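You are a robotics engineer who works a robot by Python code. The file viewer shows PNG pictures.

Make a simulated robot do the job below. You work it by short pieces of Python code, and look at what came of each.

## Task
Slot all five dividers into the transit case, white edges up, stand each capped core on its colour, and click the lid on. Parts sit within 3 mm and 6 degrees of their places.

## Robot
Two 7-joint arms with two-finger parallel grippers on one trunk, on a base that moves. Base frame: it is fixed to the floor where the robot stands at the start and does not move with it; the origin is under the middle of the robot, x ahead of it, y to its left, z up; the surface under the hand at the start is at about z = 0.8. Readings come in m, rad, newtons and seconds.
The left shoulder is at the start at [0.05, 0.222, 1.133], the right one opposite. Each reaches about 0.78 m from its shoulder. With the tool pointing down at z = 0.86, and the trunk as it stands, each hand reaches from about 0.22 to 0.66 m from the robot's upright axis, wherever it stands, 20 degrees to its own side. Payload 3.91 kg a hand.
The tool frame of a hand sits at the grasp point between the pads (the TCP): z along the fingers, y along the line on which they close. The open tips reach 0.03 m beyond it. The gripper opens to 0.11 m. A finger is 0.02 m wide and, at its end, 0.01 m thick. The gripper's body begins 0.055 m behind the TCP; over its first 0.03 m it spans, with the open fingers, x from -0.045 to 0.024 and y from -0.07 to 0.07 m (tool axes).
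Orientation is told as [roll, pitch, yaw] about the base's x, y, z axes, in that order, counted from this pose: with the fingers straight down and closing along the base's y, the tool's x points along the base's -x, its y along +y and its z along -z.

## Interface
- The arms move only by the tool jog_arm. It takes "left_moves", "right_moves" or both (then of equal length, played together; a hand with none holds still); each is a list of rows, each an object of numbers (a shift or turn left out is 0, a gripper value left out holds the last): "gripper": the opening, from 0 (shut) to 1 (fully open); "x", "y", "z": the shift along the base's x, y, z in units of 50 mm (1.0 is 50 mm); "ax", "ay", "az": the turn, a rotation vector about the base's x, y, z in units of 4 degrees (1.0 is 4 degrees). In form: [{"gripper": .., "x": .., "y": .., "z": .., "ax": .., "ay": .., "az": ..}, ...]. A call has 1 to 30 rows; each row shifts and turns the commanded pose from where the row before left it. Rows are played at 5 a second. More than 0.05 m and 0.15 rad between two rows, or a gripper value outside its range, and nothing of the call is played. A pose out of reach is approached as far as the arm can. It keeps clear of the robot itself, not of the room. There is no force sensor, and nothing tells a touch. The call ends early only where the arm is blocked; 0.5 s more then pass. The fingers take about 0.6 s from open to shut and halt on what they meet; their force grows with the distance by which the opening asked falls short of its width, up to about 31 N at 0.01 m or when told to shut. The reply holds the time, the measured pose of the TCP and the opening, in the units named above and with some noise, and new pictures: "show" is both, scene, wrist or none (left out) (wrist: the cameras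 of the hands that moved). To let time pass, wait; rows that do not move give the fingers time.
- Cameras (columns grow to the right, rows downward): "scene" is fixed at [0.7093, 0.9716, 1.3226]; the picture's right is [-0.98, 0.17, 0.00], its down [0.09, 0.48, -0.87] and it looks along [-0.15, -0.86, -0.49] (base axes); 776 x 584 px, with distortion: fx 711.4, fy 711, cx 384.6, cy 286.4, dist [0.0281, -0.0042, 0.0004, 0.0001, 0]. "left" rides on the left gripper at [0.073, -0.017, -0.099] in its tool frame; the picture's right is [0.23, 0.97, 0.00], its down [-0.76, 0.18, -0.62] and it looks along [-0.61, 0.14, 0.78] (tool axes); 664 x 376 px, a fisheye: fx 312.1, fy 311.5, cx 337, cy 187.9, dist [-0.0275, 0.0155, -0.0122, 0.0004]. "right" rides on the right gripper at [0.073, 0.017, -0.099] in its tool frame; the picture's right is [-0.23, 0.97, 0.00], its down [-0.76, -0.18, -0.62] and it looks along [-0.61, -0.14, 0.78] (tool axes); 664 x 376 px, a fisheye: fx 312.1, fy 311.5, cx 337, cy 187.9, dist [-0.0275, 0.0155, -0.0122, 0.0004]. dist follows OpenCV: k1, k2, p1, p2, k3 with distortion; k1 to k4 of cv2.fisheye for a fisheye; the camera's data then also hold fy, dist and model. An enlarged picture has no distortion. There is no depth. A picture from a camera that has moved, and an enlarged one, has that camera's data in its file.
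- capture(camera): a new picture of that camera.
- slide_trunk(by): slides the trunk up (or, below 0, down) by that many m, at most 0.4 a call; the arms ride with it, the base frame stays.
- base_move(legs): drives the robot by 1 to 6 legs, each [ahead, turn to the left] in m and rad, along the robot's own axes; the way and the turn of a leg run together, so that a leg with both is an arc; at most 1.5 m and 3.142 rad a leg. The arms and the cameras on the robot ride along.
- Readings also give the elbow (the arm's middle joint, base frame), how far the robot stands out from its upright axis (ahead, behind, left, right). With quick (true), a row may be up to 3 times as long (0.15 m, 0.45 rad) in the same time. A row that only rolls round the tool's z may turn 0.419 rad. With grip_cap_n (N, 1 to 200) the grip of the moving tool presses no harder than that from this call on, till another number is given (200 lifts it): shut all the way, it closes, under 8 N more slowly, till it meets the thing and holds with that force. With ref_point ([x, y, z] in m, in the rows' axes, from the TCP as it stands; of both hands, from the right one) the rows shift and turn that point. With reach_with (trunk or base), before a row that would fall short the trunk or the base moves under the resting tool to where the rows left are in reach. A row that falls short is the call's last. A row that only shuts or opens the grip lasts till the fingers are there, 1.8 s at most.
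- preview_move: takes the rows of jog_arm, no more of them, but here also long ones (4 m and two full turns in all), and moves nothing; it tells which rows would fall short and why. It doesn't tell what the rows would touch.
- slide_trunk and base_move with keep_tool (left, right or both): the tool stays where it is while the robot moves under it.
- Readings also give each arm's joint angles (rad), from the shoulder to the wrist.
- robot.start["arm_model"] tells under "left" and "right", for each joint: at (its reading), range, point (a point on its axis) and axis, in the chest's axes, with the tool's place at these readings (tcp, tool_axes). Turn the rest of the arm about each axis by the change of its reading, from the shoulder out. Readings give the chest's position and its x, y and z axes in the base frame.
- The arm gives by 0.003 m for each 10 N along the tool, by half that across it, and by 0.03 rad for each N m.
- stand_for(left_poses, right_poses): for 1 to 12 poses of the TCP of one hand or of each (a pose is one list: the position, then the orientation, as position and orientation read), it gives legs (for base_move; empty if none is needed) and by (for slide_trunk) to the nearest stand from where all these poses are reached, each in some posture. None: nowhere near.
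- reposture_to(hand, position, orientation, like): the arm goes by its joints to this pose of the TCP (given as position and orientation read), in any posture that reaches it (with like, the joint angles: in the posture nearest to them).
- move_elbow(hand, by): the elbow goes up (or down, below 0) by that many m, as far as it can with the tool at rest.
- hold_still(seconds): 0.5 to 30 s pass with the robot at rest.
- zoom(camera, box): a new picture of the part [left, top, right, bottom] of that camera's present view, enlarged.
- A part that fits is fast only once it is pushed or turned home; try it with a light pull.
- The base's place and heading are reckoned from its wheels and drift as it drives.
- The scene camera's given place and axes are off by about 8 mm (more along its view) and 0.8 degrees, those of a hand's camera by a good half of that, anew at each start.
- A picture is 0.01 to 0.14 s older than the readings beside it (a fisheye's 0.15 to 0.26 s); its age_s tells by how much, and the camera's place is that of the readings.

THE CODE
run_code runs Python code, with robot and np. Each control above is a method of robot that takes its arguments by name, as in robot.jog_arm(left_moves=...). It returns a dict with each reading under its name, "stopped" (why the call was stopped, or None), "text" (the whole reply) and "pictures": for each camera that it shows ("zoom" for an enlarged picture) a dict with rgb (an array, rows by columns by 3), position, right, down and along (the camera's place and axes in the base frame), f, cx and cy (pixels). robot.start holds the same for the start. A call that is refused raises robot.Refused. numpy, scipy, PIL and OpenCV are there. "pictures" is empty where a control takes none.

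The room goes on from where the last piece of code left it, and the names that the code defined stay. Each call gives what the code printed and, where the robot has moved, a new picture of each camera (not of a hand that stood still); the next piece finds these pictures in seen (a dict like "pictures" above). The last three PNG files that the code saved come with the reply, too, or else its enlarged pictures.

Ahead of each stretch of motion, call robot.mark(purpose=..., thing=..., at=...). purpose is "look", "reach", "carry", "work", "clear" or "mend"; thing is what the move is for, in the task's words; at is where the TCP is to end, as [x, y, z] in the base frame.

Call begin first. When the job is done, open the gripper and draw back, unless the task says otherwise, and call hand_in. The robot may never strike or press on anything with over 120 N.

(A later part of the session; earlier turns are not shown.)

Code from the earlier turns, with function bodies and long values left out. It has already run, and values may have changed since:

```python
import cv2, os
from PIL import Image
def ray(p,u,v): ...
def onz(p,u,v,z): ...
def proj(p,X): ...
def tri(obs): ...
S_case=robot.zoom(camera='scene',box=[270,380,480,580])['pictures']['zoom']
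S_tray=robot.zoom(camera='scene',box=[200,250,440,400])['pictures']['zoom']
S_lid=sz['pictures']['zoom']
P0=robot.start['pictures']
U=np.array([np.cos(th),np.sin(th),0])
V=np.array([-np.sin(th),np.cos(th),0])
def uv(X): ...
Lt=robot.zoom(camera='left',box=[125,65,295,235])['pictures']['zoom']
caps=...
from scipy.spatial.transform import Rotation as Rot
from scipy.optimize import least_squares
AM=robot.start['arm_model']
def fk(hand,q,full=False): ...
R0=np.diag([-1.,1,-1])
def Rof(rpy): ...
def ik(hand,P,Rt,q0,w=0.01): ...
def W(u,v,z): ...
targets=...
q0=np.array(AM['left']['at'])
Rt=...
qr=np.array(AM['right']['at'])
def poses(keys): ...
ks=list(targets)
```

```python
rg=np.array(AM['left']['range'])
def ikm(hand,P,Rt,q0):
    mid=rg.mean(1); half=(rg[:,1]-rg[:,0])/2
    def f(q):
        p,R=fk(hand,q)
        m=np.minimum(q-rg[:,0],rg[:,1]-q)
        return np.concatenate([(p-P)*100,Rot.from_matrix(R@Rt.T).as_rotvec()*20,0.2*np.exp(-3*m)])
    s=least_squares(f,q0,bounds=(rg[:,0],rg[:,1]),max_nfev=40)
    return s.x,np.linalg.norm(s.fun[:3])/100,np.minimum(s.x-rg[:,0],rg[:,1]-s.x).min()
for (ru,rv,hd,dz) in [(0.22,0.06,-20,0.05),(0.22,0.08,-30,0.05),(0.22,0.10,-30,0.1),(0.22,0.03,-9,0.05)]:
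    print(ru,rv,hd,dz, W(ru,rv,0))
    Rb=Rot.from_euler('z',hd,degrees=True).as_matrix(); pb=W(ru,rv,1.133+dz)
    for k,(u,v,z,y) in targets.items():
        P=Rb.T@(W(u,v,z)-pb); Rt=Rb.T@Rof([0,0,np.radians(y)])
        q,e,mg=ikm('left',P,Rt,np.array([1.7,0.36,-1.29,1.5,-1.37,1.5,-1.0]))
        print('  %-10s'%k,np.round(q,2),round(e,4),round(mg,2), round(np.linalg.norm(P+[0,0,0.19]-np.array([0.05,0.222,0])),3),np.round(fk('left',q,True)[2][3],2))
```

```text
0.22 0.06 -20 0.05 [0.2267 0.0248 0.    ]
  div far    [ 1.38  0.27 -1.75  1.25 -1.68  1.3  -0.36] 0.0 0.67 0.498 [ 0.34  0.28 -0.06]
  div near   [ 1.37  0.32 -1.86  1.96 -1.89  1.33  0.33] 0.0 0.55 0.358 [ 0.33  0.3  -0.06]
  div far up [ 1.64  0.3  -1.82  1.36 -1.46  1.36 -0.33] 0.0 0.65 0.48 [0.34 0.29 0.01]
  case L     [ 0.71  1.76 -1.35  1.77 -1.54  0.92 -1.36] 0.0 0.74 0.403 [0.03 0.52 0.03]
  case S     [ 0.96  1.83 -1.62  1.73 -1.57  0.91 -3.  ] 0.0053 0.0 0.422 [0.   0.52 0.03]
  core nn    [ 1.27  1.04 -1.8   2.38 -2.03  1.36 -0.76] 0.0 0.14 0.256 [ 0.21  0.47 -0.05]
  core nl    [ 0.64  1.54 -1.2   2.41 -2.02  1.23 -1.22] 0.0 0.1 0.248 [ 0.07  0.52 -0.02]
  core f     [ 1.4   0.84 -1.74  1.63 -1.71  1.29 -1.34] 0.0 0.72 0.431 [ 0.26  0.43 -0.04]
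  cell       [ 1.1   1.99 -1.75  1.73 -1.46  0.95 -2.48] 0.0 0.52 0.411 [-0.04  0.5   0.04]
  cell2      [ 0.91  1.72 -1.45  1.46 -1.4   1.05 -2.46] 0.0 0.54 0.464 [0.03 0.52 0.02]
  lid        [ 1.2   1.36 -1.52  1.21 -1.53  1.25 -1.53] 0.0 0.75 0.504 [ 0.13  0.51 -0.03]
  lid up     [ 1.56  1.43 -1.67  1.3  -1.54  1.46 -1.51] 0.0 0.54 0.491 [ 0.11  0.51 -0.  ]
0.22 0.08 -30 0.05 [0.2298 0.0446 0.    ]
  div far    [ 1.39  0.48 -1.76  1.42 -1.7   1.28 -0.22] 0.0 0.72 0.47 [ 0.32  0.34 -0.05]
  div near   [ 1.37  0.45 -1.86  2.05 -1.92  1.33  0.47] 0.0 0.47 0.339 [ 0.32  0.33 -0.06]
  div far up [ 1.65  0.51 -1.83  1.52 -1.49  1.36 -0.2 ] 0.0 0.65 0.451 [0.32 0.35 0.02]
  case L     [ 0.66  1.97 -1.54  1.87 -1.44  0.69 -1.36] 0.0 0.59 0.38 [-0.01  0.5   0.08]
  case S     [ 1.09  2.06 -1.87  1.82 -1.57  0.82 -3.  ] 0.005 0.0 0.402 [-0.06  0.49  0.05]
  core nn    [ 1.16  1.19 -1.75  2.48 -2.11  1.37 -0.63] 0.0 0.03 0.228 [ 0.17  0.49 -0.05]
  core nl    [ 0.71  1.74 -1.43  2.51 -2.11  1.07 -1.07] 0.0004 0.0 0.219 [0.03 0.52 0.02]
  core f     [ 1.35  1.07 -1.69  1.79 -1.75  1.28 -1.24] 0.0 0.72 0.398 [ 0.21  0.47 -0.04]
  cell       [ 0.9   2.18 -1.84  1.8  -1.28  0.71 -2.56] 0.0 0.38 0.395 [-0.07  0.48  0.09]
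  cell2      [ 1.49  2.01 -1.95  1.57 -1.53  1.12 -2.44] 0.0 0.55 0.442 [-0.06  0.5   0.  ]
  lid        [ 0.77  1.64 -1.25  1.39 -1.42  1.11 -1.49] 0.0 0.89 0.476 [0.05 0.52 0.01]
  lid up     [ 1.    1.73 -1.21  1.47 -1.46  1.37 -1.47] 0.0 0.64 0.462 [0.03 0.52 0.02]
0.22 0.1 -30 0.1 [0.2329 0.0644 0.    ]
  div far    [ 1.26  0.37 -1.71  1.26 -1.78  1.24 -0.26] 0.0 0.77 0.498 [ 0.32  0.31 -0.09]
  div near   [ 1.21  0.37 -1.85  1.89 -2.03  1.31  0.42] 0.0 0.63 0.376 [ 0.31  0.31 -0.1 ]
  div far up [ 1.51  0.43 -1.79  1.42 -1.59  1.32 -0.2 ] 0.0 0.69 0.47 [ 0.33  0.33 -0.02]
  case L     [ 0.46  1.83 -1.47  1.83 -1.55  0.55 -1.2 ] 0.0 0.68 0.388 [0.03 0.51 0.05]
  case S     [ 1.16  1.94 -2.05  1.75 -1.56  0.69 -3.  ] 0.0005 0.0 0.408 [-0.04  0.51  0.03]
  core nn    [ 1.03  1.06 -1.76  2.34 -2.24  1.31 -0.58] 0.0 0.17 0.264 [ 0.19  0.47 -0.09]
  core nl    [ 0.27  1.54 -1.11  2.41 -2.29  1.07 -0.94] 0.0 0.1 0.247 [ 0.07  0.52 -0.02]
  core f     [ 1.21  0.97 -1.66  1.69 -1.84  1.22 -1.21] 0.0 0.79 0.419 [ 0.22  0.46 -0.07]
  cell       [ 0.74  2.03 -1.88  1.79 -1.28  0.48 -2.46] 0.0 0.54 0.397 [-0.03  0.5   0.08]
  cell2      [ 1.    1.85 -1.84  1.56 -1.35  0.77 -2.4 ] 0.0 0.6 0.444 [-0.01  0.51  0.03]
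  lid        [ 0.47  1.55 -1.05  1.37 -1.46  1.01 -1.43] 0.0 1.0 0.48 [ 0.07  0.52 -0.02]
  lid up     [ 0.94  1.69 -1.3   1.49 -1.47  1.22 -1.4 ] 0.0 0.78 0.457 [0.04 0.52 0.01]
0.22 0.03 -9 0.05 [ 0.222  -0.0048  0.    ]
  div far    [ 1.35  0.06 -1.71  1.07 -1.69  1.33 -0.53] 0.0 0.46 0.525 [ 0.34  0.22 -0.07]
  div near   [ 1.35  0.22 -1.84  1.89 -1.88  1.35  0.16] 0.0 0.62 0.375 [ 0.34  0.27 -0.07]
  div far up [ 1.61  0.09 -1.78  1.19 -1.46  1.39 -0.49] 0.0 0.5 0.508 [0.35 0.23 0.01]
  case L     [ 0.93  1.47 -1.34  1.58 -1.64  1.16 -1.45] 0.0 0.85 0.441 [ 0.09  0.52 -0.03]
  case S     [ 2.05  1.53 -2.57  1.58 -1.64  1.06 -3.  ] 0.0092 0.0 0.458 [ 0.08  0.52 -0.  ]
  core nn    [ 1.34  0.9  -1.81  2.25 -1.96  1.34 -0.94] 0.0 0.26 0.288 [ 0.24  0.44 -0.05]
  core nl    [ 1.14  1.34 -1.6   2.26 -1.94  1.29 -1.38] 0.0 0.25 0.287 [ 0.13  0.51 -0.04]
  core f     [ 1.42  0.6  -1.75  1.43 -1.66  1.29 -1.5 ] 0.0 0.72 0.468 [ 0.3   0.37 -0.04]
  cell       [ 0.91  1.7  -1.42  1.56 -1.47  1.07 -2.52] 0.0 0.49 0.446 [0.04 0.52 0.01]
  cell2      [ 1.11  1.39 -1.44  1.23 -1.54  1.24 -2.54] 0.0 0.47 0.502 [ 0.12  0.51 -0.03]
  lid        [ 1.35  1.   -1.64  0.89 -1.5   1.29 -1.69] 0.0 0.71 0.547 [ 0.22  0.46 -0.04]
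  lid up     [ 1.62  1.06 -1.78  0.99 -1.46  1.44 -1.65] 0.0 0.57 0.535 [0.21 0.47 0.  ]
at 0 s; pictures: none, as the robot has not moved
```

```python
targets={'div far':(0.72,0.02,0.855,-99),'div near':(0.53,0.02,0.855,-99),'div far up':(0.72,0.02,0.95,-99),'case L':(0.577,0.535,0.85,-99),'case S':(0.553,0.583,0.85,-9),'core nn':(0.525,0.2,0.87,-54),'core nl':(0.52,0.32,0.96,-54),'core f':(0.72,0.21,0.87,-54),'cell':(0.505,0.61,0.87,-54),'cell2':(0.6,0.61,0.87,-54),'lid':(0.716,0.545,0.875,-99),'lid up':(0.716,0.545,0.96,-99)}
for (ru,rv,hd,dz) in [(0.2,0.06,-17,0.0),(0.2,0.06,-17,0.05),(0.2,0.07,-22,0.05),(0.2,0.07,-22,0.0)]:
    print(ru,rv,hd,dz, W(ru,rv,0))
    Rb=Rot.from_euler('z',hd,degrees=True).as_matrix(); pb=W(ru,rv,1.133+dz)
    ps=[]
    for k,(u,v,z,y) in targets.items():
        P=Rb.T@(W(u,v,z)-pb); Rt=Rb.T@Rof([0,0,np.radians(y)])
        q,e,mg=ikm('left',P,Rt,np.array([1.7,0.36,-1.29,1.5,1.6,-1.5,0.0]))
        print('  %-10s'%k,np.round(q,2),round(e,4),round(mg,2), round(np.linalg.norm(P+[0,0,0.19]-np.array([0.05,0.222,0])),3),np.round(fk('left',q,True)[2][3],2))
        ps.append([float(a) for a in list(P+[0,0,1.133])+[0,0,np.radians(y-hd)]])
    r=robot.stand_for(left_poses=ps); print(r['text'])
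```

```text
0.2 0.06 -17 0.0 [0.2069 0.028  0.    ]
  div far    [ 1.49  0.17 -1.76  1.14  1.58 -1.36 -0.46] 0.0 0.57 0.515 [ 0.35  0.25 -0.03]
  div near   [ 1.53  0.28 -1.84  1.93  1.44 -1.33  0.24] 0.0 0.58 0.366 [ 0.34  0.29 -0.02]
  div far up [ 1.74  0.18 -1.83  1.19  1.81 -1.43 -0.46] 0.0 0.58 0.507 [0.34 0.26 0.04]
  case L     [ 0.9   1.69 -1.29  1.75  1.58 -1.18 -1.37] 0.0 0.76 0.407 [0.04 0.52 0.02]
  case S     [ 0.86  1.78 -1.32  1.67  1.67 -1.12  0.02] 0.0 0.79 0.423 [0.02 0.52 0.03]
  core nn    [ 1.53  0.97 -1.83  2.34  1.34 -1.38  0.74] 0.0 0.17 0.265 [ 0.23  0.46 -0.01]
  core nl    [ 1.77  1.5  -1.69  2.42  1.63 -1.61  0.27] 0.0 0.09 0.245 [0.09 0.52 0.01]
  core f     [ 1.55  0.74 -1.79  1.53  1.57 -1.34  0.15] 0.0 0.66 0.45 [ 0.28  0.41 -0.01]
  cell       [ 1.01  1.94 -1.47  1.73  1.71 -1.13 -0.88] 0.0 0.63 0.412 [-0.02  0.51  0.05]
  cell2      [ 0.82  1.64 -1.12  1.42  1.67 -1.28 -0.87] 0.0 0.73 0.47 [0.05 0.52 0.01]
  lid        [ 1.47  1.24 -1.68  1.12  1.63 -1.38 -1.56] 0.0 0.63 0.518 [ 0.17  0.5  -0.01]
  lid up     [ 1.81  1.25 -1.85  1.15  1.66 -1.55 -1.55] 0.0 0.46 0.514 [0.16 0.5  0.02]
legs: [[0.075, 0.0]]
by: -0.2
0.2 0.06 -17 0.05 [0.2069 0.028  0.    ]
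  div far    [ 1.36  0.15 -1.71  1.06  1.46 -1.32 -0.49] 0.0 0.55 0.526 [ 0.34  0.25 -0.07]
  div near   [ 1.37  0.28 -1.83  1.86  1.28 -1.33  0.22] 0.0 0.65 0.381 [ 0.33  0.29 -0.06]
  div far up [ 1.59  0.19 -1.75  1.18  1.66 -1.41 -0.45] 0.0 0.59 0.509 [0.35 0.26 0.  ]
  case L     [ 0.7   1.62 -1.22  1.68  1.55 -1.05 -1.36] 0.0 0.83 0.421 [0.06 0.52 0.  ]
  case S     [ 0.72  1.7  -1.32  1.6   1.67 -0.97  0.02] 0.0 0.87 0.437 [0.04 0.52 0.02]
  core nn    [ 1.31  0.96 -1.79  2.27  1.17 -1.35  0.73] 0.0 0.24 0.283 [ 0.23  0.45 -0.05]
  core nl    [ 1.45  1.5  -1.59  2.41  1.46 -1.48  0.27] 0.0 0.1 0.246 [ 0.09  0.52 -0.01]
  core f     [ 1.41  0.71 -1.73  1.47  1.47 -1.29  0.14] 0.0 0.72 0.461 [ 0.28  0.4  -0.04]
  cell       [ 0.84  1.86 -1.49  1.67  1.73 -0.94 -0.88] 0.0 0.71 0.423 [0.   0.51 0.04]
  cell2      [ 0.46  1.58 -0.89  1.36  1.67 -1.15 -0.88] 0.0 0.86 0.481 [ 0.07  0.52 -0.01]
  lid        [ 1.29  1.19 -1.59  1.05  1.62 -1.28 -1.58] 0.0 0.73 0.527 [ 0.17  0.49 -0.04]
  lid up     [ 1.61  1.25 -1.75  1.14  1.64 -1.45 -1.55] 0.0 0.56 0.515 [0.16 0.5  0.  ]
legs: [[0.075, 0.0]]
by: 0.1
0.2 0.07 -22 0.05 [0.2085 0.0379 0.    ]
  div far    [ 1.37  0.26 -1.73  1.16  1.47 -1.31 -0.41] 0.0 0.66 0.511 [ 0.34  0.28 -0.06]
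  div near   [ 1.37  0.34 -1.84  1.91  1.27 -1.33  0.28] 0.0 0.6 0.371 [ 0.33  0.3  -0.06]
  div far up [ 1.61  0.3  -1.79  1.28  1.67 -1.39 -0.38] 0.0 0.62 0.494 [0.34 0.29 0.01]
  case L     [ 0.82  1.75 -1.44  1.75  1.59 -0.95 -1.34] 0.0 0.77 0.407 [0.03 0.52 0.02]
  case S     [ 0.73  1.82 -1.45  1.66  1.73 -0.86  0.02] 0.0 0.75 0.424 [0.02 0.52 0.04]
  core nn    [ 1.28  1.04 -1.77  2.33  1.14 -1.35  0.8 ] 0.0 0.18 0.268 [ 0.21  0.47 -0.05]
  core nl    [ 0.5   1.65 -0.68  2.48  1.47 -1.4   0.31] 0.0 0.03 0.228 [0.06 0.52 0.02]
  core f     [ 1.39  0.83 -1.72  1.56  1.45 -1.29  0.2 ] 0.0 0.72 0.444 [ 0.26  0.43 -0.04]
  cell       [ 0.75  1.97 -1.55  1.72  1.83 -0.81 -0.91] 0.0 0.59 0.412 [-0.02  0.5   0.07]
  cell2      [ 0.82  1.71 -1.37  1.44  1.76 -1.04 -0.87] 0.0 0.85 0.467 [0.04 0.52 0.02]
  lid        [ 1.2   1.35 -1.51  1.17  1.62 -1.26 -1.53] 0.0 0.75 0.511 [ 0.13  0.51 -0.03]
  lid up     [ 1.56  1.41 -1.68  1.25  1.61 -1.46 -1.51] 0.0 0.54 0.498 [ 0.12  0.51 -0.  ]
legs: [[0.0, 0.785], [0.1061, 0.0], [0.0, -1.047]]
by: -0.3
0.2 0.07 -22 0.0 [0.2085 0.0379 0.    ]
  div far    [ 1.51  0.28 -1.77  1.24  1.58 -1.34 -0.38] 0.0 0.67 0.5 [ 0.34  0.29 -0.02]
  div near   [ 1.54  0.35 -1.84  1.98  1.43 -1.32  0.31] 0.0 0.54 0.355 [ 0.34  0.3  -0.01]
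  div far up [ 1.73  0.3  -1.8   1.29  1.77 -1.44 -0.39] 0.0 0.57 0.493 [0.34 0.29 0.04]
  case L     [ 0.97  1.83 -1.43  1.82  1.61 -1.11 -1.36] 0.0 0.7 0.392 [0.   0.52 0.03]
  case S     [ 0.93  1.91 -1.47  1.73  1.71 -1.04  0.03] 0.0 0.66 0.41 [-0.01  0.51  0.05]
  core nn    [ 1.5   1.06 -1.82  2.4   1.32 -1.39  0.81] 0.0 0.11 0.249 [ 0.21  0.47 -0.02]
  core nl    [ 0.55  1.69 -0.51  2.49  1.67 -1.51  0.29] 0.0 0.03 0.226 [0.05 0.52 0.03]
  core f     [ 1.55  0.86 -1.78  1.62  1.54 -1.35  0.21] 0.0 0.66 0.433 [ 0.26  0.43 -0.01]
  cell       [ 1.07  2.07 -1.58  1.78  1.72 -1.08 -0.89] 0.0 0.5 0.4 [-0.06  0.49  0.06]
  cell2      [ 0.97  1.78 -1.36  1.5   1.73 -1.2  -0.86] 0.0 0.78 0.456 [0.02 0.52 0.03]
  lid        [ 1.4   1.4  -1.6   1.23  1.61 -1.37 -1.51] 0.0 0.63 0.502 [ 0.12  0.51 -0.01]
  lid up     [ 1.81  1.41 -1.8   1.26  1.6  -1.59 -1.5 ] 0.0 0.42 0.497 [0.11 0.51 0.01]
legs: []
by: 0.0
at 0 s; pictures: scene
```

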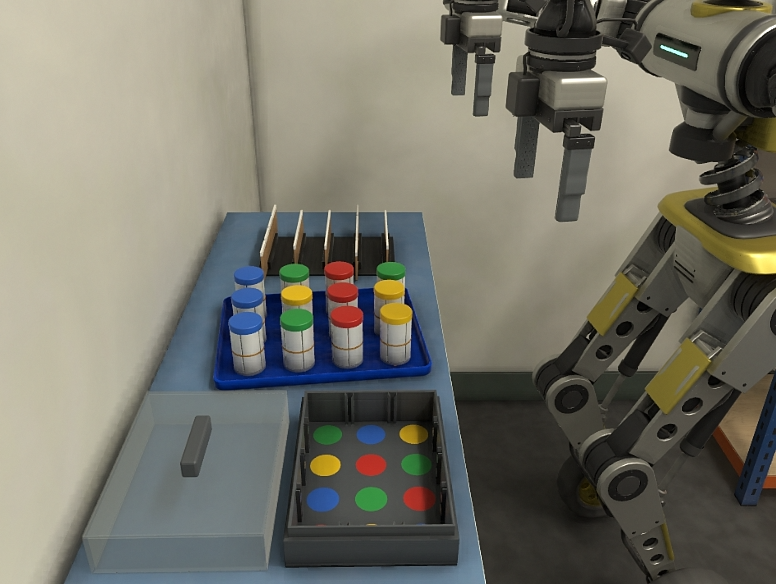

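```python
rows=[dict(x=0.5,y=-3.5,z=-4.5)]+[dict(x=0.2)]*25
r=robot.preview_move(right_moves=rows); print(r['text'])
rows=[dict(x=0.0,y=-3.5,z=-2.7)]+[dict(x=-0.2)]*25
r=robot.preview_move(right_moves=rows); print(r['text'])
print(r.keys())
```

```text
right hand would fall short: row 22, 23, 24, 25, 26 (row 22: joint 7 at its end (1 is at the shoulder); short by 0.005 m and 0.0 rad; no clear posture reaches the last pose from here; it does with the base 0.1 m ahead and 0.0 to the left; it does with the tool turned by [0.0, -0.524, 0.0] rad about the base axes; with reach_with the robot looks for a place from which the rows are in reach)
right hand would fall short: row 15, 16, 17, 18, 19, 20, 21, 22, 23, 24, 25, 26 (row 15: joint 4 at its end (1 is at the shoulder); short by 0.009 m and 0.0 rad; the last pose is in reach with the trunk moved by -0.2 m; with reach_with the robot looks for a place from which the rows are in reach)
dict_keys(['stopped', 'text', 'right hand would fall short', 'pictures'])
at 0 s; pictures: scene
```

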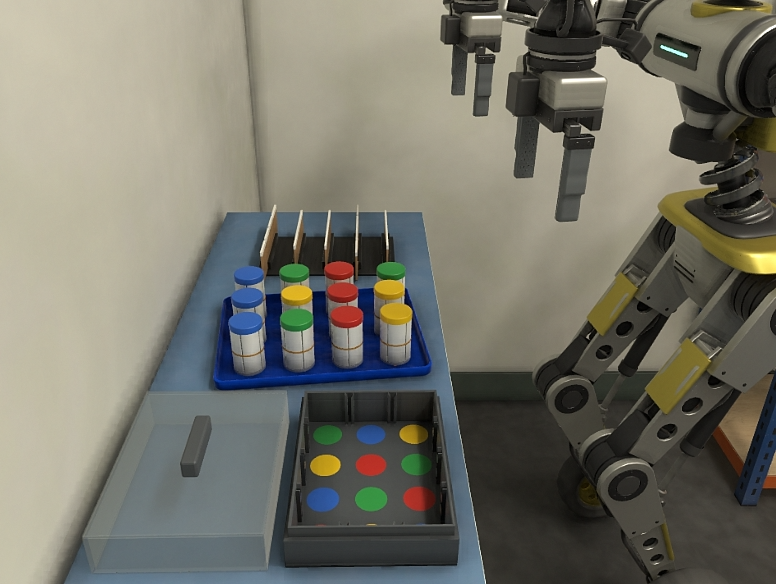

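```python
Pt=np.array([0.36,0.26,1.06-1.133]); Rt=Rof([0,0,np.radians(-81)])
for qi in [[1.5,1.2,-1.7,2.0,1.6,-1.5,-0.8],[0.9,1.3,-1.0,2.0,1.9,-1.5,-0.8],[2.0,1.2,-2.1,2.0,1.9,-1.5,-0.8]]:
    q,e,mg=ik('left',Pt,Rt,np.array(qi),w=0.003)
    print(np.round(q,2),e,mg,fk('left',q,True)[2][3])
    for s in np.linspace(0,1,6):
        p,R,pts=fk('left',q0+(q-q0)*s,True); print('   ',p+[0,0,1.133],R[:,2],pts[3])
r=robot.preview_move(right_moves=[dict(x=-0.07/0.05/8,y=-0.26/0.05/8,az=-20/4/8)]*8); print(r['text'])
```

```text
[ 1.87  1.12 -1.49  2.07  1.85 -1.81 -0.43] 2.62692537211638e-07 0.20066859383204627 [0.1901 0.4818 0.0443]
    [0.4269 0.3276 1.088 ] [ 0.0004  0.     -1.    ] [0.1631 0.4433 0.1653]
    [0.3675 0.4196 1.0958] [ 0.0504 -0.0555 -0.9972] [0.0752 0.4863 0.1364]
    [0.3332 0.4307 1.0589] [ 0.0577 -0.2136 -0.9752] [0.0398 0.5126 0.0678]
    [0.3388 0.3794 1.0293] [ 0.0133 -0.3278 -0.9447] [0.067  0.52   0.0068]
    [0.3546 0.308  1.0329] [-0.0427 -0.2688 -0.9622] [ 0.1323  0.5089 -0.0054]
    [0.36 0.26 1.06] [ 0. -0. -1.] [0.1901 0.4818 0.0443]
[ 1.45  1.06 -1.    2.07  1.75 -2.01 -0.38] 3.489479050395238e-07 3.0640936752313053e-06 [ 0.2109  0.4733 -0.008 ]
    [0.4269 0.3276 1.088 ] [ 0.0004  0.     -1.    ] [0.1631 0.4433 0.1653]
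    [0.3697 0.4111 1.094 ] [ 0.021  -0.0434 -0.9988] [0.0857 0.4872 0.1322]
    [0.3328 0.4267 1.0623] [ 0.0076 -0.1665 -0.986 ] [0.0526 0.5133 0.0651]
    [0.3315 0.388  1.0328] [-0.0334 -0.2565 -0.966 ] [ 0.0744  0.5195 -0.0009]
    [0.3479 0.3228 1.0323] [-0.0663 -0.2123 -0.9749] [ 0.1377  0.5056 -0.0314]
    [0.36 0.26 1.06] [ 0. -0. -1.] [ 0.2109  0.4733 -0.008 ]
[ 2.26  1.1  -1.96  2.07  1.95 -1.63 -0.49] 1.5524182294528358e-07 0.3725937573248441 [0.1728 0.4783 0.0913]
    [0.4269 0.3276 1.088 ] [ 0.0004  0.     -1.    ] [0.1631 0.4433 0.1653]
    [0.3645 0.4276 1.094 ] [ 0.078  -0.0843 -0.9934] [0.0648 0.4879 0.1349]
    [0.3359 0.4281 1.0492] [ 0.1021 -0.2892 -0.9518] [0.032  0.5141 0.0592]
    [0.35   0.3583 1.0224] [ 0.041  -0.4211 -0.9061] [0.0714 0.5197 0.0033]
    [0.3624 0.2825 1.0324] [-0.0384 -0.3278 -0.944 ] [0.1393 0.5065 0.0144]
    [0.36 0.26 1.06] [-0. -0. -1.] [0.1728 0.4783 0.0913]
every row is in reach
at 0 s; pictures: scene
```

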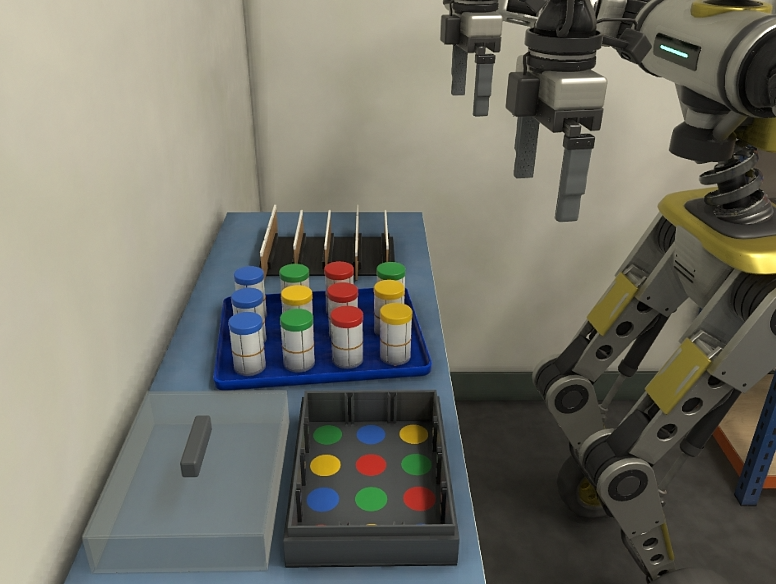

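```python
def Z(cam,box): return robot.zoom(camera=cam,box=[int(b) for b in box])['pictures']['zoom']
S_fL0=Z('scene',[490,110,620,230])
L_f1=Z('left',[165,90,255,180])
L_f2=Z('left',[415,135,505,225])
S_fR0=Z('scene',[430,50,520,125])
def save(p,name,pts=None,scale=1,color=(255,0,0),lines=None):
    im=np.ascontiguousarray(p['rgb']).copy()
    if scale!=1: im=cv2.resize(im,None,fx=scale,fy=scale,interpolation=cv2.INTER_CUBIC)
    if pts is not None:
        for a in proj(p,pts):
            a=(a+0.5)*scale-0.5
            cv2.drawMarker(im,(int(round(a[0])),int(round(a[1]))),color,cv2.MARKER_CROSS,9,1)
    if lines is not None:
        for A,B in lines:
            aa=(proj(p,np.linspace(A,B,12))+0.5)*scale-0.5
            cv2.polylines(im,[np.round(aa*16).astype(np.int32)],False,color,1,cv2.LINE_AA,4)
    Image.fromarray(im).save(name)
def tips(P,R,gap):
    return [P+R@np.array([sx*0.01,sy*(gap/2+t),0.03]) for sy in (-1,1) for sx in (-1,1) for t in (0,0.01)]
st=robot.start
TL0=(np.array(st['left_position']),Rof(st['left_orientation']))
T=tips(*TL0,0.11)
save(S_fL0,'a.png',T);save(L_f1,'b.png',T);save(L_f2,'c.png',T)
```

```text
at 0 s; pictures: a.png, b.png, c.png
```

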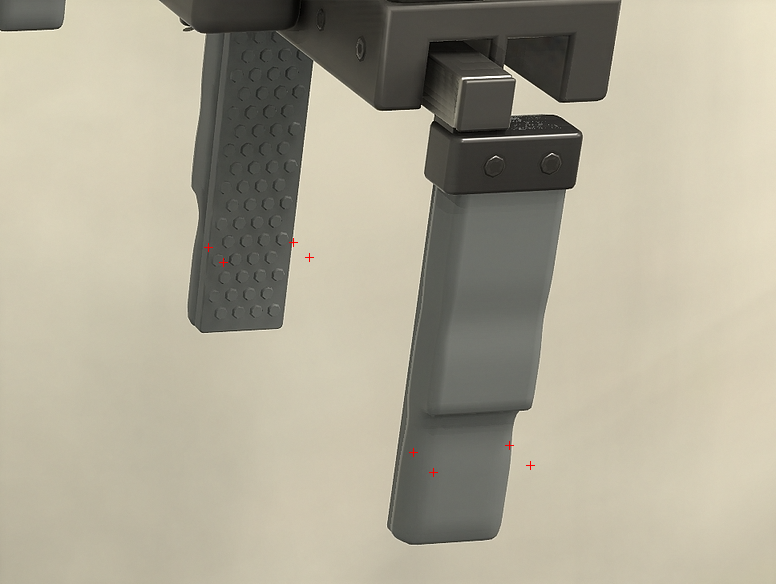

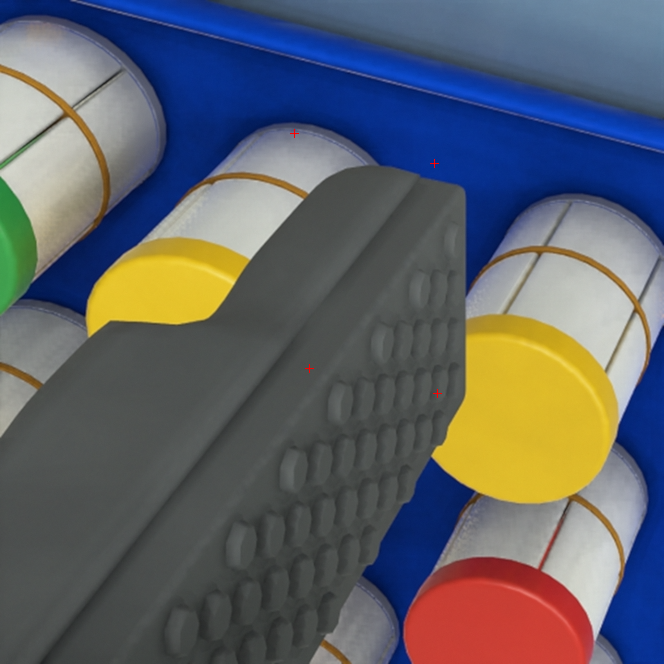

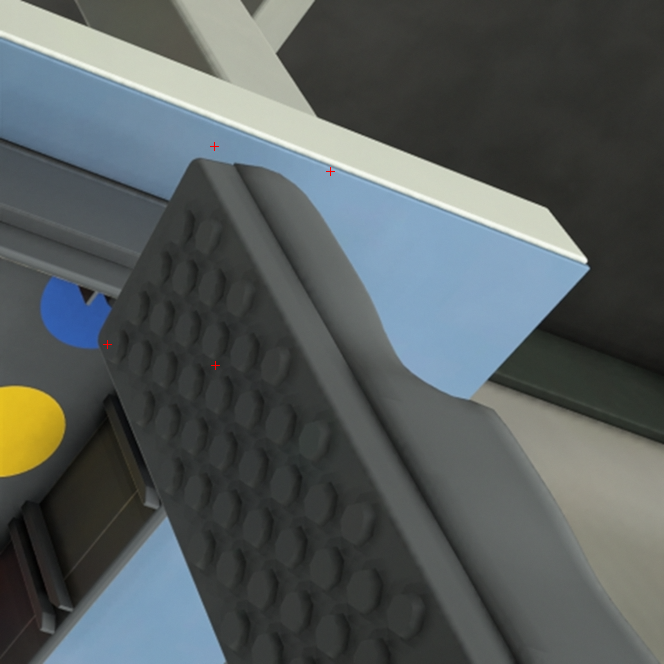

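```python
L_spots0=Z('left',[305,125,445,245])
robot.mark(purpose='clear',thing='idle right hand, out of the way of the dividers',at=[0.331,-0.304,1.087])
w=np.array([0.6,1,1.2,1.2,1.2,1.2,1,0.6]);w/=w.sum()
r=robot.jog_arm(right_moves=[dict(x=-0.07/0.05*a,y=-0.26/0.05*a,az=-20/4*a) for a in w]); print(r['text'])
robot.mark(purpose='reach',thing='first long divider',at=[0.36,0.26,1.06])
r=robot.reposture_to(hand='left',position=[0.36,0.26,1.06],orientation=[0,0,float(np.radians(-81))],like=[2.1,1.1,-1.8,2.07,1.9,-1.68,-0.47]); print(r['text'])
```

```text
time_s: 2.1
left_position: [0.4264, 0.3271, 1.0889]
left_orientation: [-0.001, 0.0, -0.001]
left_finger_gap: 0.11
left_joint angles: [-0.518, 2.267, 0.592, 1.696, 2.155, -1.461, 0.473]
left_elbow: [0.1616, 0.4444, 1.3006]
right_position: [0.3301, -0.3039, 1.0855]
right_orientation: [-0.003, 0.002, -0.348]
right_finger_gap: 0.1097
right_joint angles: [1.876, 1.276, -1.384, 2.105, -1.234, 1.93, -1.894]
right_elbow: [0.1463, -0.5044, 1.1689]
right joints allow a turn about the tool's z of: [4.887, -1.047]
trunk travel left (down, up): [-0.375, 0.107]
robot x, y, heading: [0.0012, -0.0014, -0.004]
stands out: [0.473, 0.293, 0.517, 0.566]
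chest position: [-0.0004, -0.0003, 1.1334]
chest axes: [[1.0, 0.0, -0.0002], [0.0, 1.0, -0.0002], [0.0002, 0.0002, 1.0]]
time_s: 7.5
left_position: [0.3605, 0.26, 1.0598]
left_orientation: [0.001, 0.0, -1.414]
left_finger_gap: 0.11
left_joint angles: [2.025, 1.119, -1.681, 2.066, 1.888, -1.742, -0.449]
left_elbow: [0.1829, 0.4801, 1.1964]
right_position: [0.3301, -0.3046, 1.0855]
right_orientation: [-0.004, 0.003, -0.352]
right_finger_gap: 0.1097
right_joint angles: [1.918, 1.276, -1.431, 2.101, -1.229, 1.923, -1.899]
right_elbow: [0.148, -0.5025, 1.1707]
trunk travel left (down, up): [-0.375, 0.107]
robot x, y, heading: [0.0012, -0.0014, -0.004]
stands out: [0.431, 0.293, 0.545, 0.565]
chest position: [-0.0005, -0.0003, 1.1325]
chest axes: [[1.0, 0.0, 0.0], [0.0, 1.0, -0.0001], [0.0, 0.0001, 1.0]]
at 8 s; pictures: scene, right, left, 031_zoom.png
```

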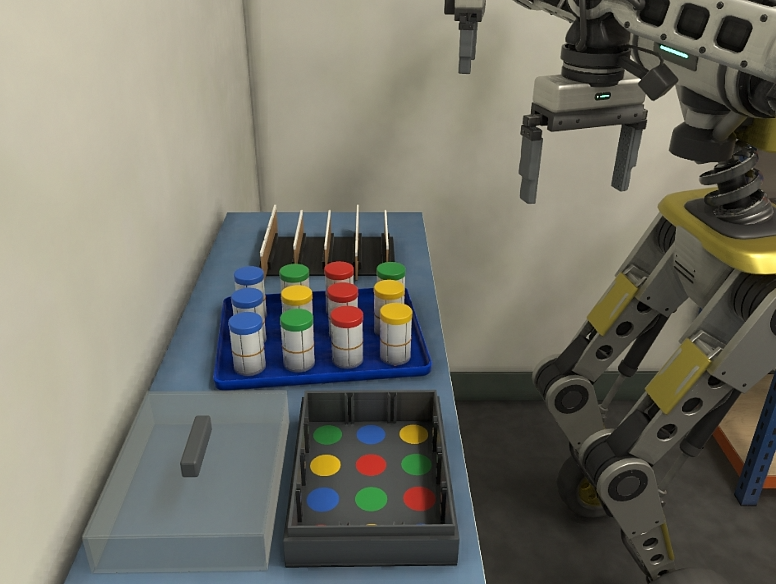

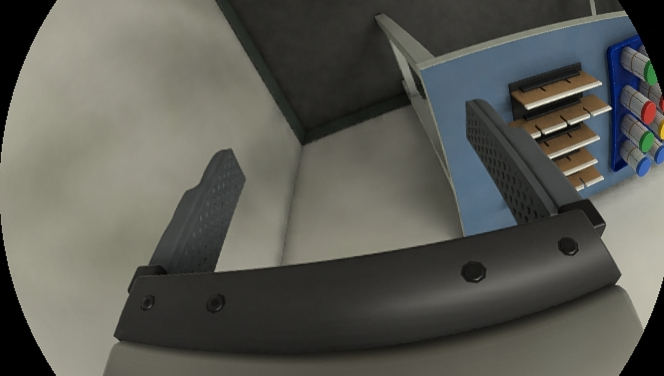

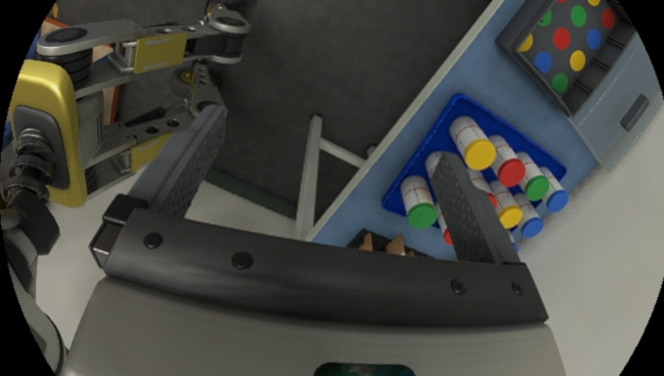

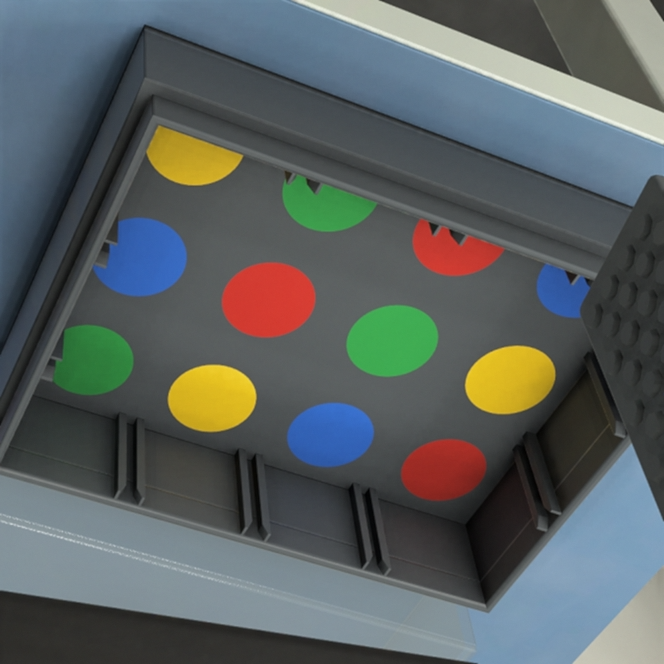

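```python
rz=robot.zoom(camera='scene',box=[505,105,655,215]); print(rz.keys()); S_fL1=rz['pictures']['zoom']
TL1=(np.array(r['left_position']),Rof(r['left_orientation']))
L_spots1=Z('left',[500,0,630,120])
L_tray1=Z('left',[390,90,580,260])
```

```text
dict_keys(['stopped', 'text', '5.20 times; it has an f, cx and cy of its own', 'pictures'])
at 8 s; pictures: 035_zoom.png, 036_zoom.png, 037_zoom.png
```

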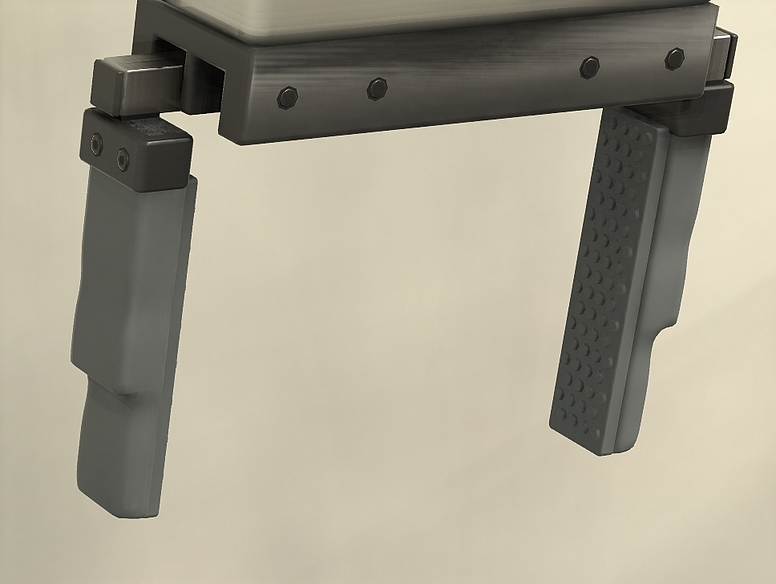

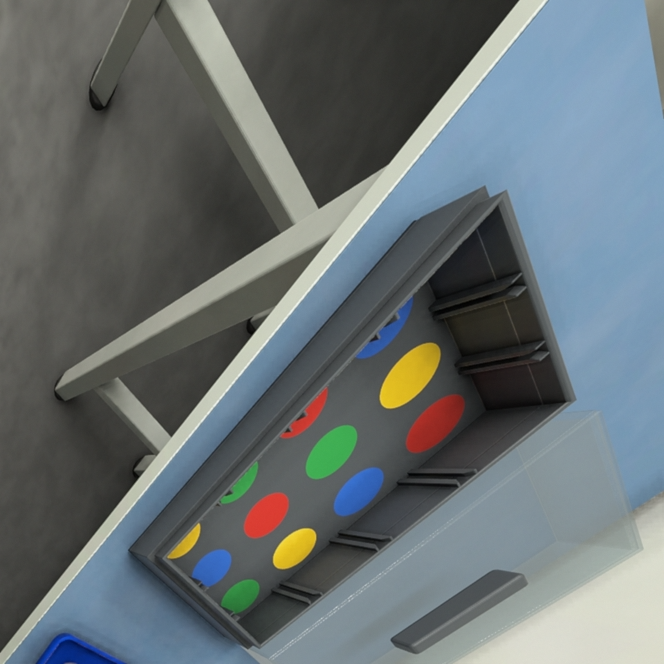

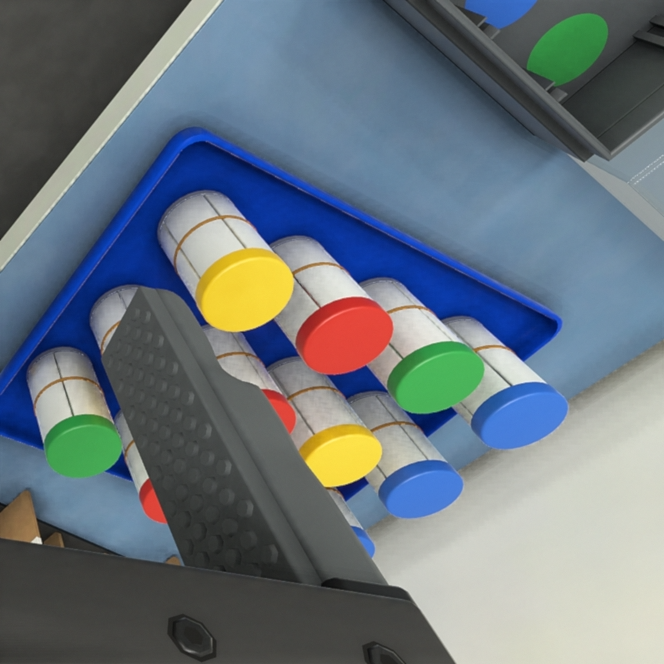

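```python
def endpose(legs,x=0.0012,y=-0.0014,h=-0.004):
    for L,a in legs:
        for i in range(100):
            h+=a/200; x+=L/100*np.cos(h); y+=L/100*np.sin(h); h+=a/200
    return np.array([x,y,h])
s=least_squares(lambda p:endpose([[p[0],p[1]],[p[0],p[2]]])-np.array([0.207,0.030,np.radians(-18)]),[0.1,0.4,-0.7]).x
legs=[[float(s[0]),float(s[1])],[float(s[0]),float(s[2])]];print(legs)
Rb=Rot.from_euler('z',-18,degrees=True).as_matrix()
robot.mark(purpose='reach',thing='first long divider',at=[float(a) for a in Rb@np.array([0.36,0.26,1.06])+[0.207,0.03,0]])
r=robot.base_move(legs=legs); print(r['text'])
```

```text
[[0.10619895989751262, 0.4646420003802837], [0.10619895989751262, -0.7748012657402275]]
time_s: 11.5
left_position: [0.6284, 0.1705, 1.0605]
left_orientation: [-0.001, 0.0, -1.723]
left_finger_gap: 0.11
left_joint angles: [2.056, 1.117, -1.716, 2.068, 1.897, -1.728, -0.452]
left_elbow: [0.5302, 0.4377, 1.1984]
right_position: [0.4293, -0.3577, 1.0849]
right_orientation: [-0.004, 0.002, -0.661]
right_finger_gap: 0.1097
right_joint angles: [1.915, 1.274, -1.429, 2.101, -1.23, 1.922, -1.897]
right_elbow: [0.1966, -0.4906, 1.1699]
trunk travel left (down, up): [-0.374, 0.108]
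robot x, y, heading: [0.207, 0.0275, -0.308]
stands out: [0.431, 0.293, 0.545, 0.565]
chest position: [0.2064, 0.0327, 1.1332]
chest axes: [[0.9525, -0.3044, 0.0], [0.3044, 0.9525, 0.0001], [0.0, -0.0001, 1.0]]
at 12 s; pictures: scene, right, left
```

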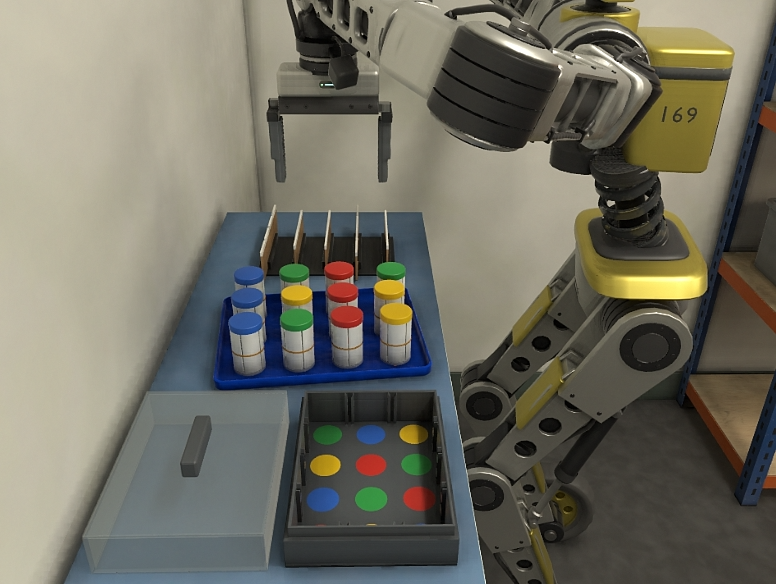

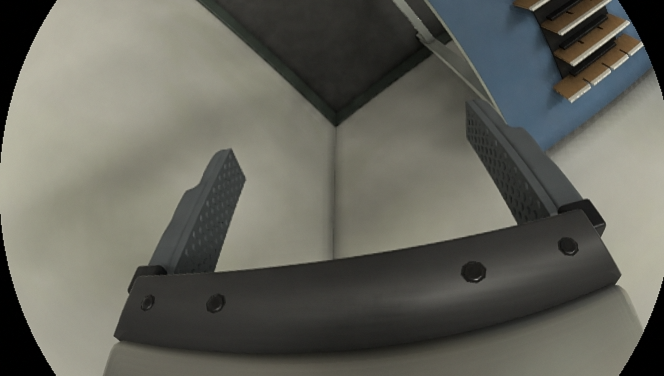

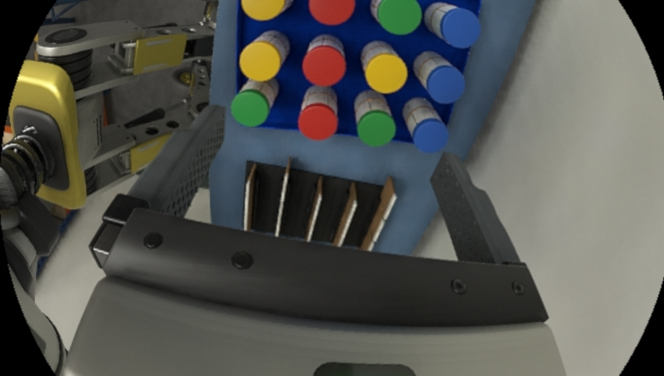

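```python
TL2=(np.array(r['left_position']),Rof(r['left_orientation']))
S_fL2=Z('scene',[255,85,405,195])
L_tray2a=Z('left',[220,0,380,160])
L_tray2b=Z('left',[340,0,500,160])
L_rack2=Z('left',[235,120,405,270])
save(S_fL2,'a.png');save(L_tray2a,'b.png');save(L_rack2,'c.png')
```

```text
at 12 s; pictures: a.png, b.png, c.png
```

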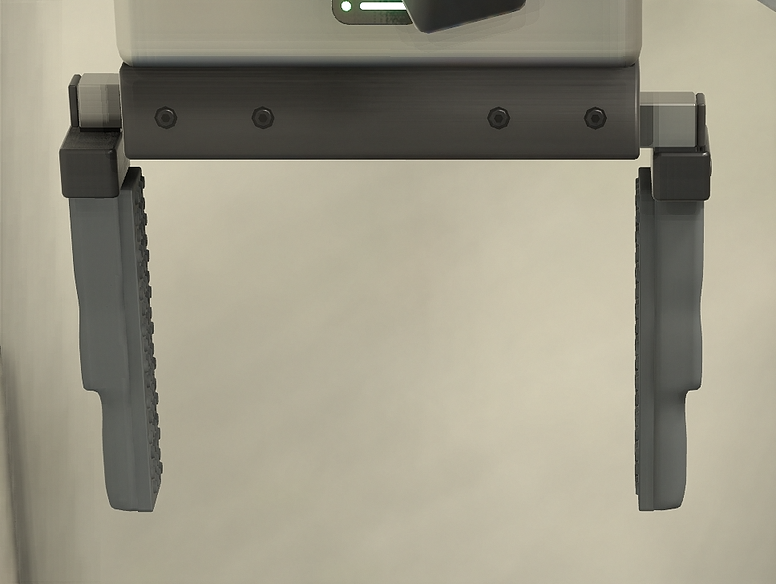

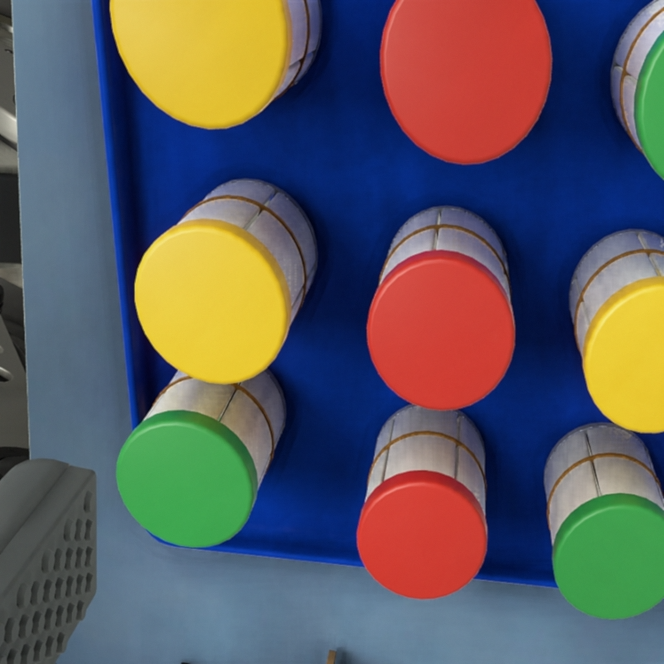

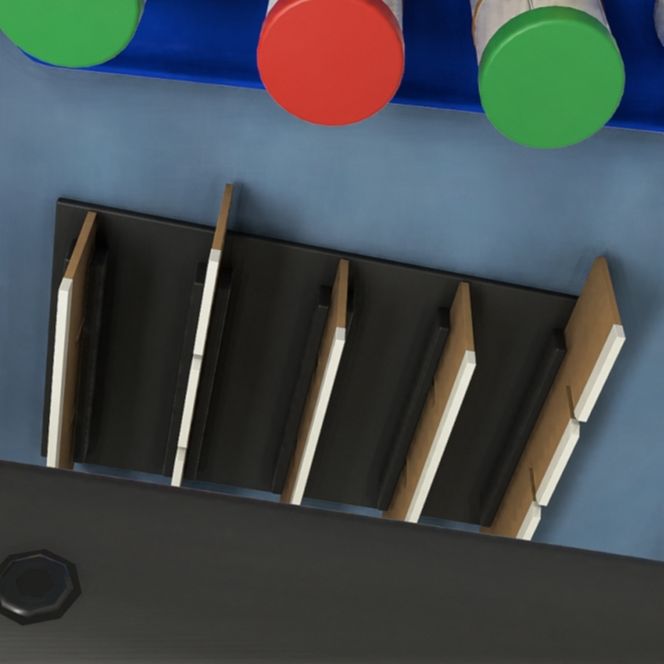

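```python
L_b1=Z('left',[140,195,260,315])
L_b2=Z('left',[440,240,540,340])
```

```text
at 12 s; pictures: 044_zoom.png, 045_zoom.png
```

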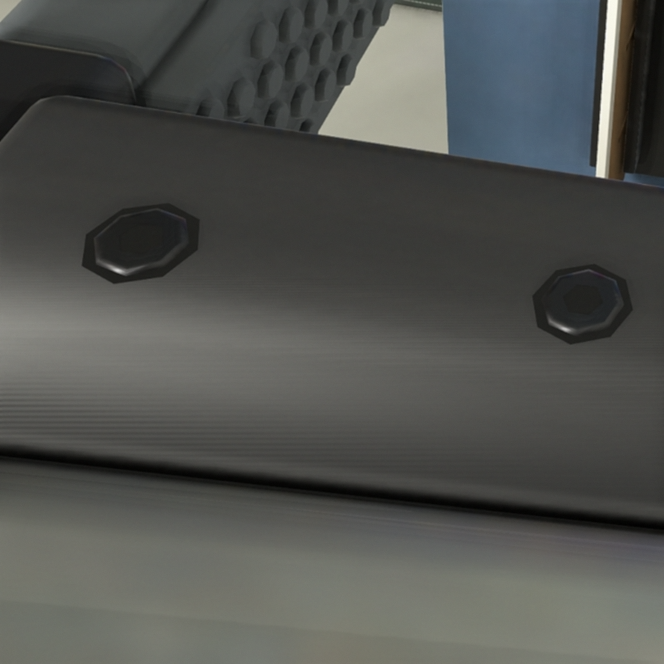

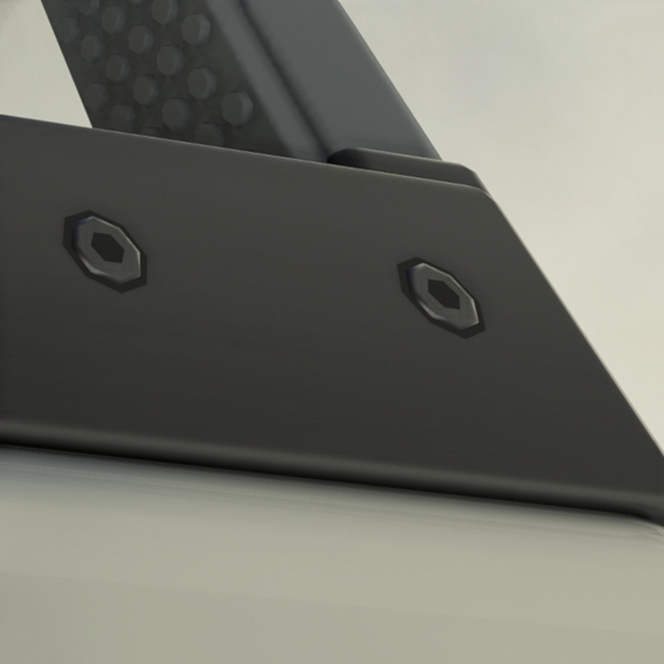

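```python
from scipy import ndimage as ndi
# nominal mount from readings
def nomR(p): return np.stack([p['right'],p['down'],p['along']],1)
CAL=dict(s=np.zeros(6),h=np.zeros(6),d=np.zeros(3))
def driftT(d): return Rot.from_rotvec([0,0,d[2]]).as_matrix(),np.array([d[0],d[1],0])
def cal(p,kind=None,C=None,pre=False):
    C=C or CAL
    if kind is None: kind='s' if abs(p['position'][2]-1.3226)<1e-4 and abs(p['position'][1]-0.9716)<1e-4 else 'h'
    R=nomR(p); u_,_,vt=np.linalg.svd(R); R=u_@vt
    c=C[kind]; pos=np.array(p['position'])+R@c[:3]; R=R@Rot.from_rotvec(c[3:]).as_matrix()
    if pre and kind=='h':
        Rd,td=driftT(C['d']); pos=Rd@pos+td; R=Rd@R
    q=dict(p); q.update(position=pos,right=R[:,0],down=R[:,1],along=R[:,2]); return q
def rays(p,uvs):
    uvs=np.asarray(uvs,float); x=(uvs[:,0]-p['cx'])/p['f']; y=(uvs[:,1]-p['cy'])/p.get('fy',p['f'])
    return x[:,None]*p['right']+y[:,None]*p['down']+p['along']
def cmask(rgb,c):
    a=cv2.GaussianBlur(rgb.astype(np.float32),(0,0),0.8); R_,G_,B_=a[...,0],a[...,1],a[...,2]
    if c=='R': return (R_-np.maximum(G_,B_))/(R_+20)
    if c=='G': return (G_-np.maximum(R_,B_))/(G_+20)*1.4
    if c=='Y': return (np.minimum(R_,G_*1.1)-B_)/(R_+20)*(G_>0.62*R_)
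    if c=='B': return np.minimum((B_-R_)/(B_+20)*1.1, (R_+G_-50)/150.)*(B_>G_*1.25)
def blob(p,c,seed,thr=0.33):
    m=(cmask(p['rgb'],c)>thr).astype(np.uint8)
    m=cv2.morphologyEx(m,cv2.MORPH_OPEN,np.ones((7,7),np.uint8))
    m=ndi.binary_fill_holes(m).astype(np.uint8)
    lab,n=ndi.label(m); x,y=int(round(seed[0])),int(round(seed[1]))
    if not(0<=x<m.shape[1] and 0<=y<m.shape[0]) or lab[y,x]==0: return None
    cs,_=cv2.findContours((lab==lab[y,x]).astype(np.uint8),cv2.RETR_EXTERNAL,cv2.CHAIN_APPROX_NONE)
    c_=max(cs,key=len)[:,0].astype(float)
    ok=(c_[:,0]>2)&(c_[:,1]>2)&(c_[:,0]<m.shape[1]-3)&(c_[:,1]<m.shape[0]-3)
    c_=c_[ok]
    return c_[np.linspace(0,len(c_)-1,40).astype(int)] if len(c_)>40 else None
# spot grid: i along u (0 near robot), j along v
SPOT={(0,0):'Y',(1,0):'B',(2,0):'G',(0,1):'G',(1,1):'R',(2,1):'Y',(0,2):'R',(1,2):'G',(2,2):'B',(0,3):'B',(1,3):'Y',(2,3):'R'}
def spotpos(g,i,j):
    c,s=np.cos(g[3]),np.sin(g[3]); a=(i-1)*g[4]; b=(j-1.5)*g[4]
    return np.array([g[0]+c*a-s*b,g[1]+s*a+c*b,g[2]])
spot_obs=[]
for p,pre,lst in [(S_case,False,{(2,0):(249,160),(1,0):(375,159),(0,0):(495,158),(2,1):(242,249),(1,1):(376,248),(0,1):(500,247),(2,2):(235,349),(1,2):(376,348),(0,2):(510,347)}),
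                  (L_spots0,True,{(1,1):(268,299),(1,2):(392,340),(1,3):(510,379),(2,1):(212,398),(2,2):(330,434),(2,3):(444,469)}),
                  (L_spots1,True,{(1,1):(266,515),(1,2):(331,452),(1,3):(410,375),(2,1):(294,548),(2,2):(358,491),(2,3):(435,423)})]:
    for ij,sd in lst.items():
        c=blob(p,SPOT[ij],sd,0.3); spot_obs.append((p,pre,ij,c))
capn=list(caps)
cap_obs=[]
for p,pre,lst in [(S_tray,False,{k:caps[k] for k in ['B0','G0','R0','Y0','B2','G2','R2','Y2','Y1','G1','B1','R1']}),
    (Lt,True,{'G1':(158,255),'R2':(461,460),'G2':(455,557)}),
    (L_tray1,True,{'Y2':(245,295),'R2':(345,340),'G2':(435,380),'B2':(520,420),'G1':(82,450),'B1':(420,492)}),
    (L_tray2a,False,{'Y2':(200,50),'R2':(465,70),'Y1':(210,300),'R1':(440,330),'G1':(185,480),'R0':(422,540)})]:
    for k,sd in lst.items():
        c=blob(p,k[0],sd)
        if c is not None: cap_obs.append((p,pre,k,c))
for k in ['G2','B2','Y0','B1','G0','B0']:
    sd=proj(L_tray2b,onz(S_tray,*caps[k],0.861))[0]; c=blob(L_tray2b,k[0],sd)
    if c is not None: cap_obs.append((L_tray2b,False,k,c))
def show_obs(p,name):
    im=np.ascontiguousarray(p['rgb']).copy()
    for o in spot_obs+cap_obs:
        if o[0] is p:
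            for a in o[3]: cv2.circle(im,(int(a[0]),int(a[1])),2,(255,0,255),-1)
    Image.fromarray(im).save(name)
show_obs(S_tray,'a.png');show_obs(L_tray2b,'b.png');show_obs(L_tray1,'c.png')
```

```text
at 12 s; pictures: a.png, b.png, c.png
```

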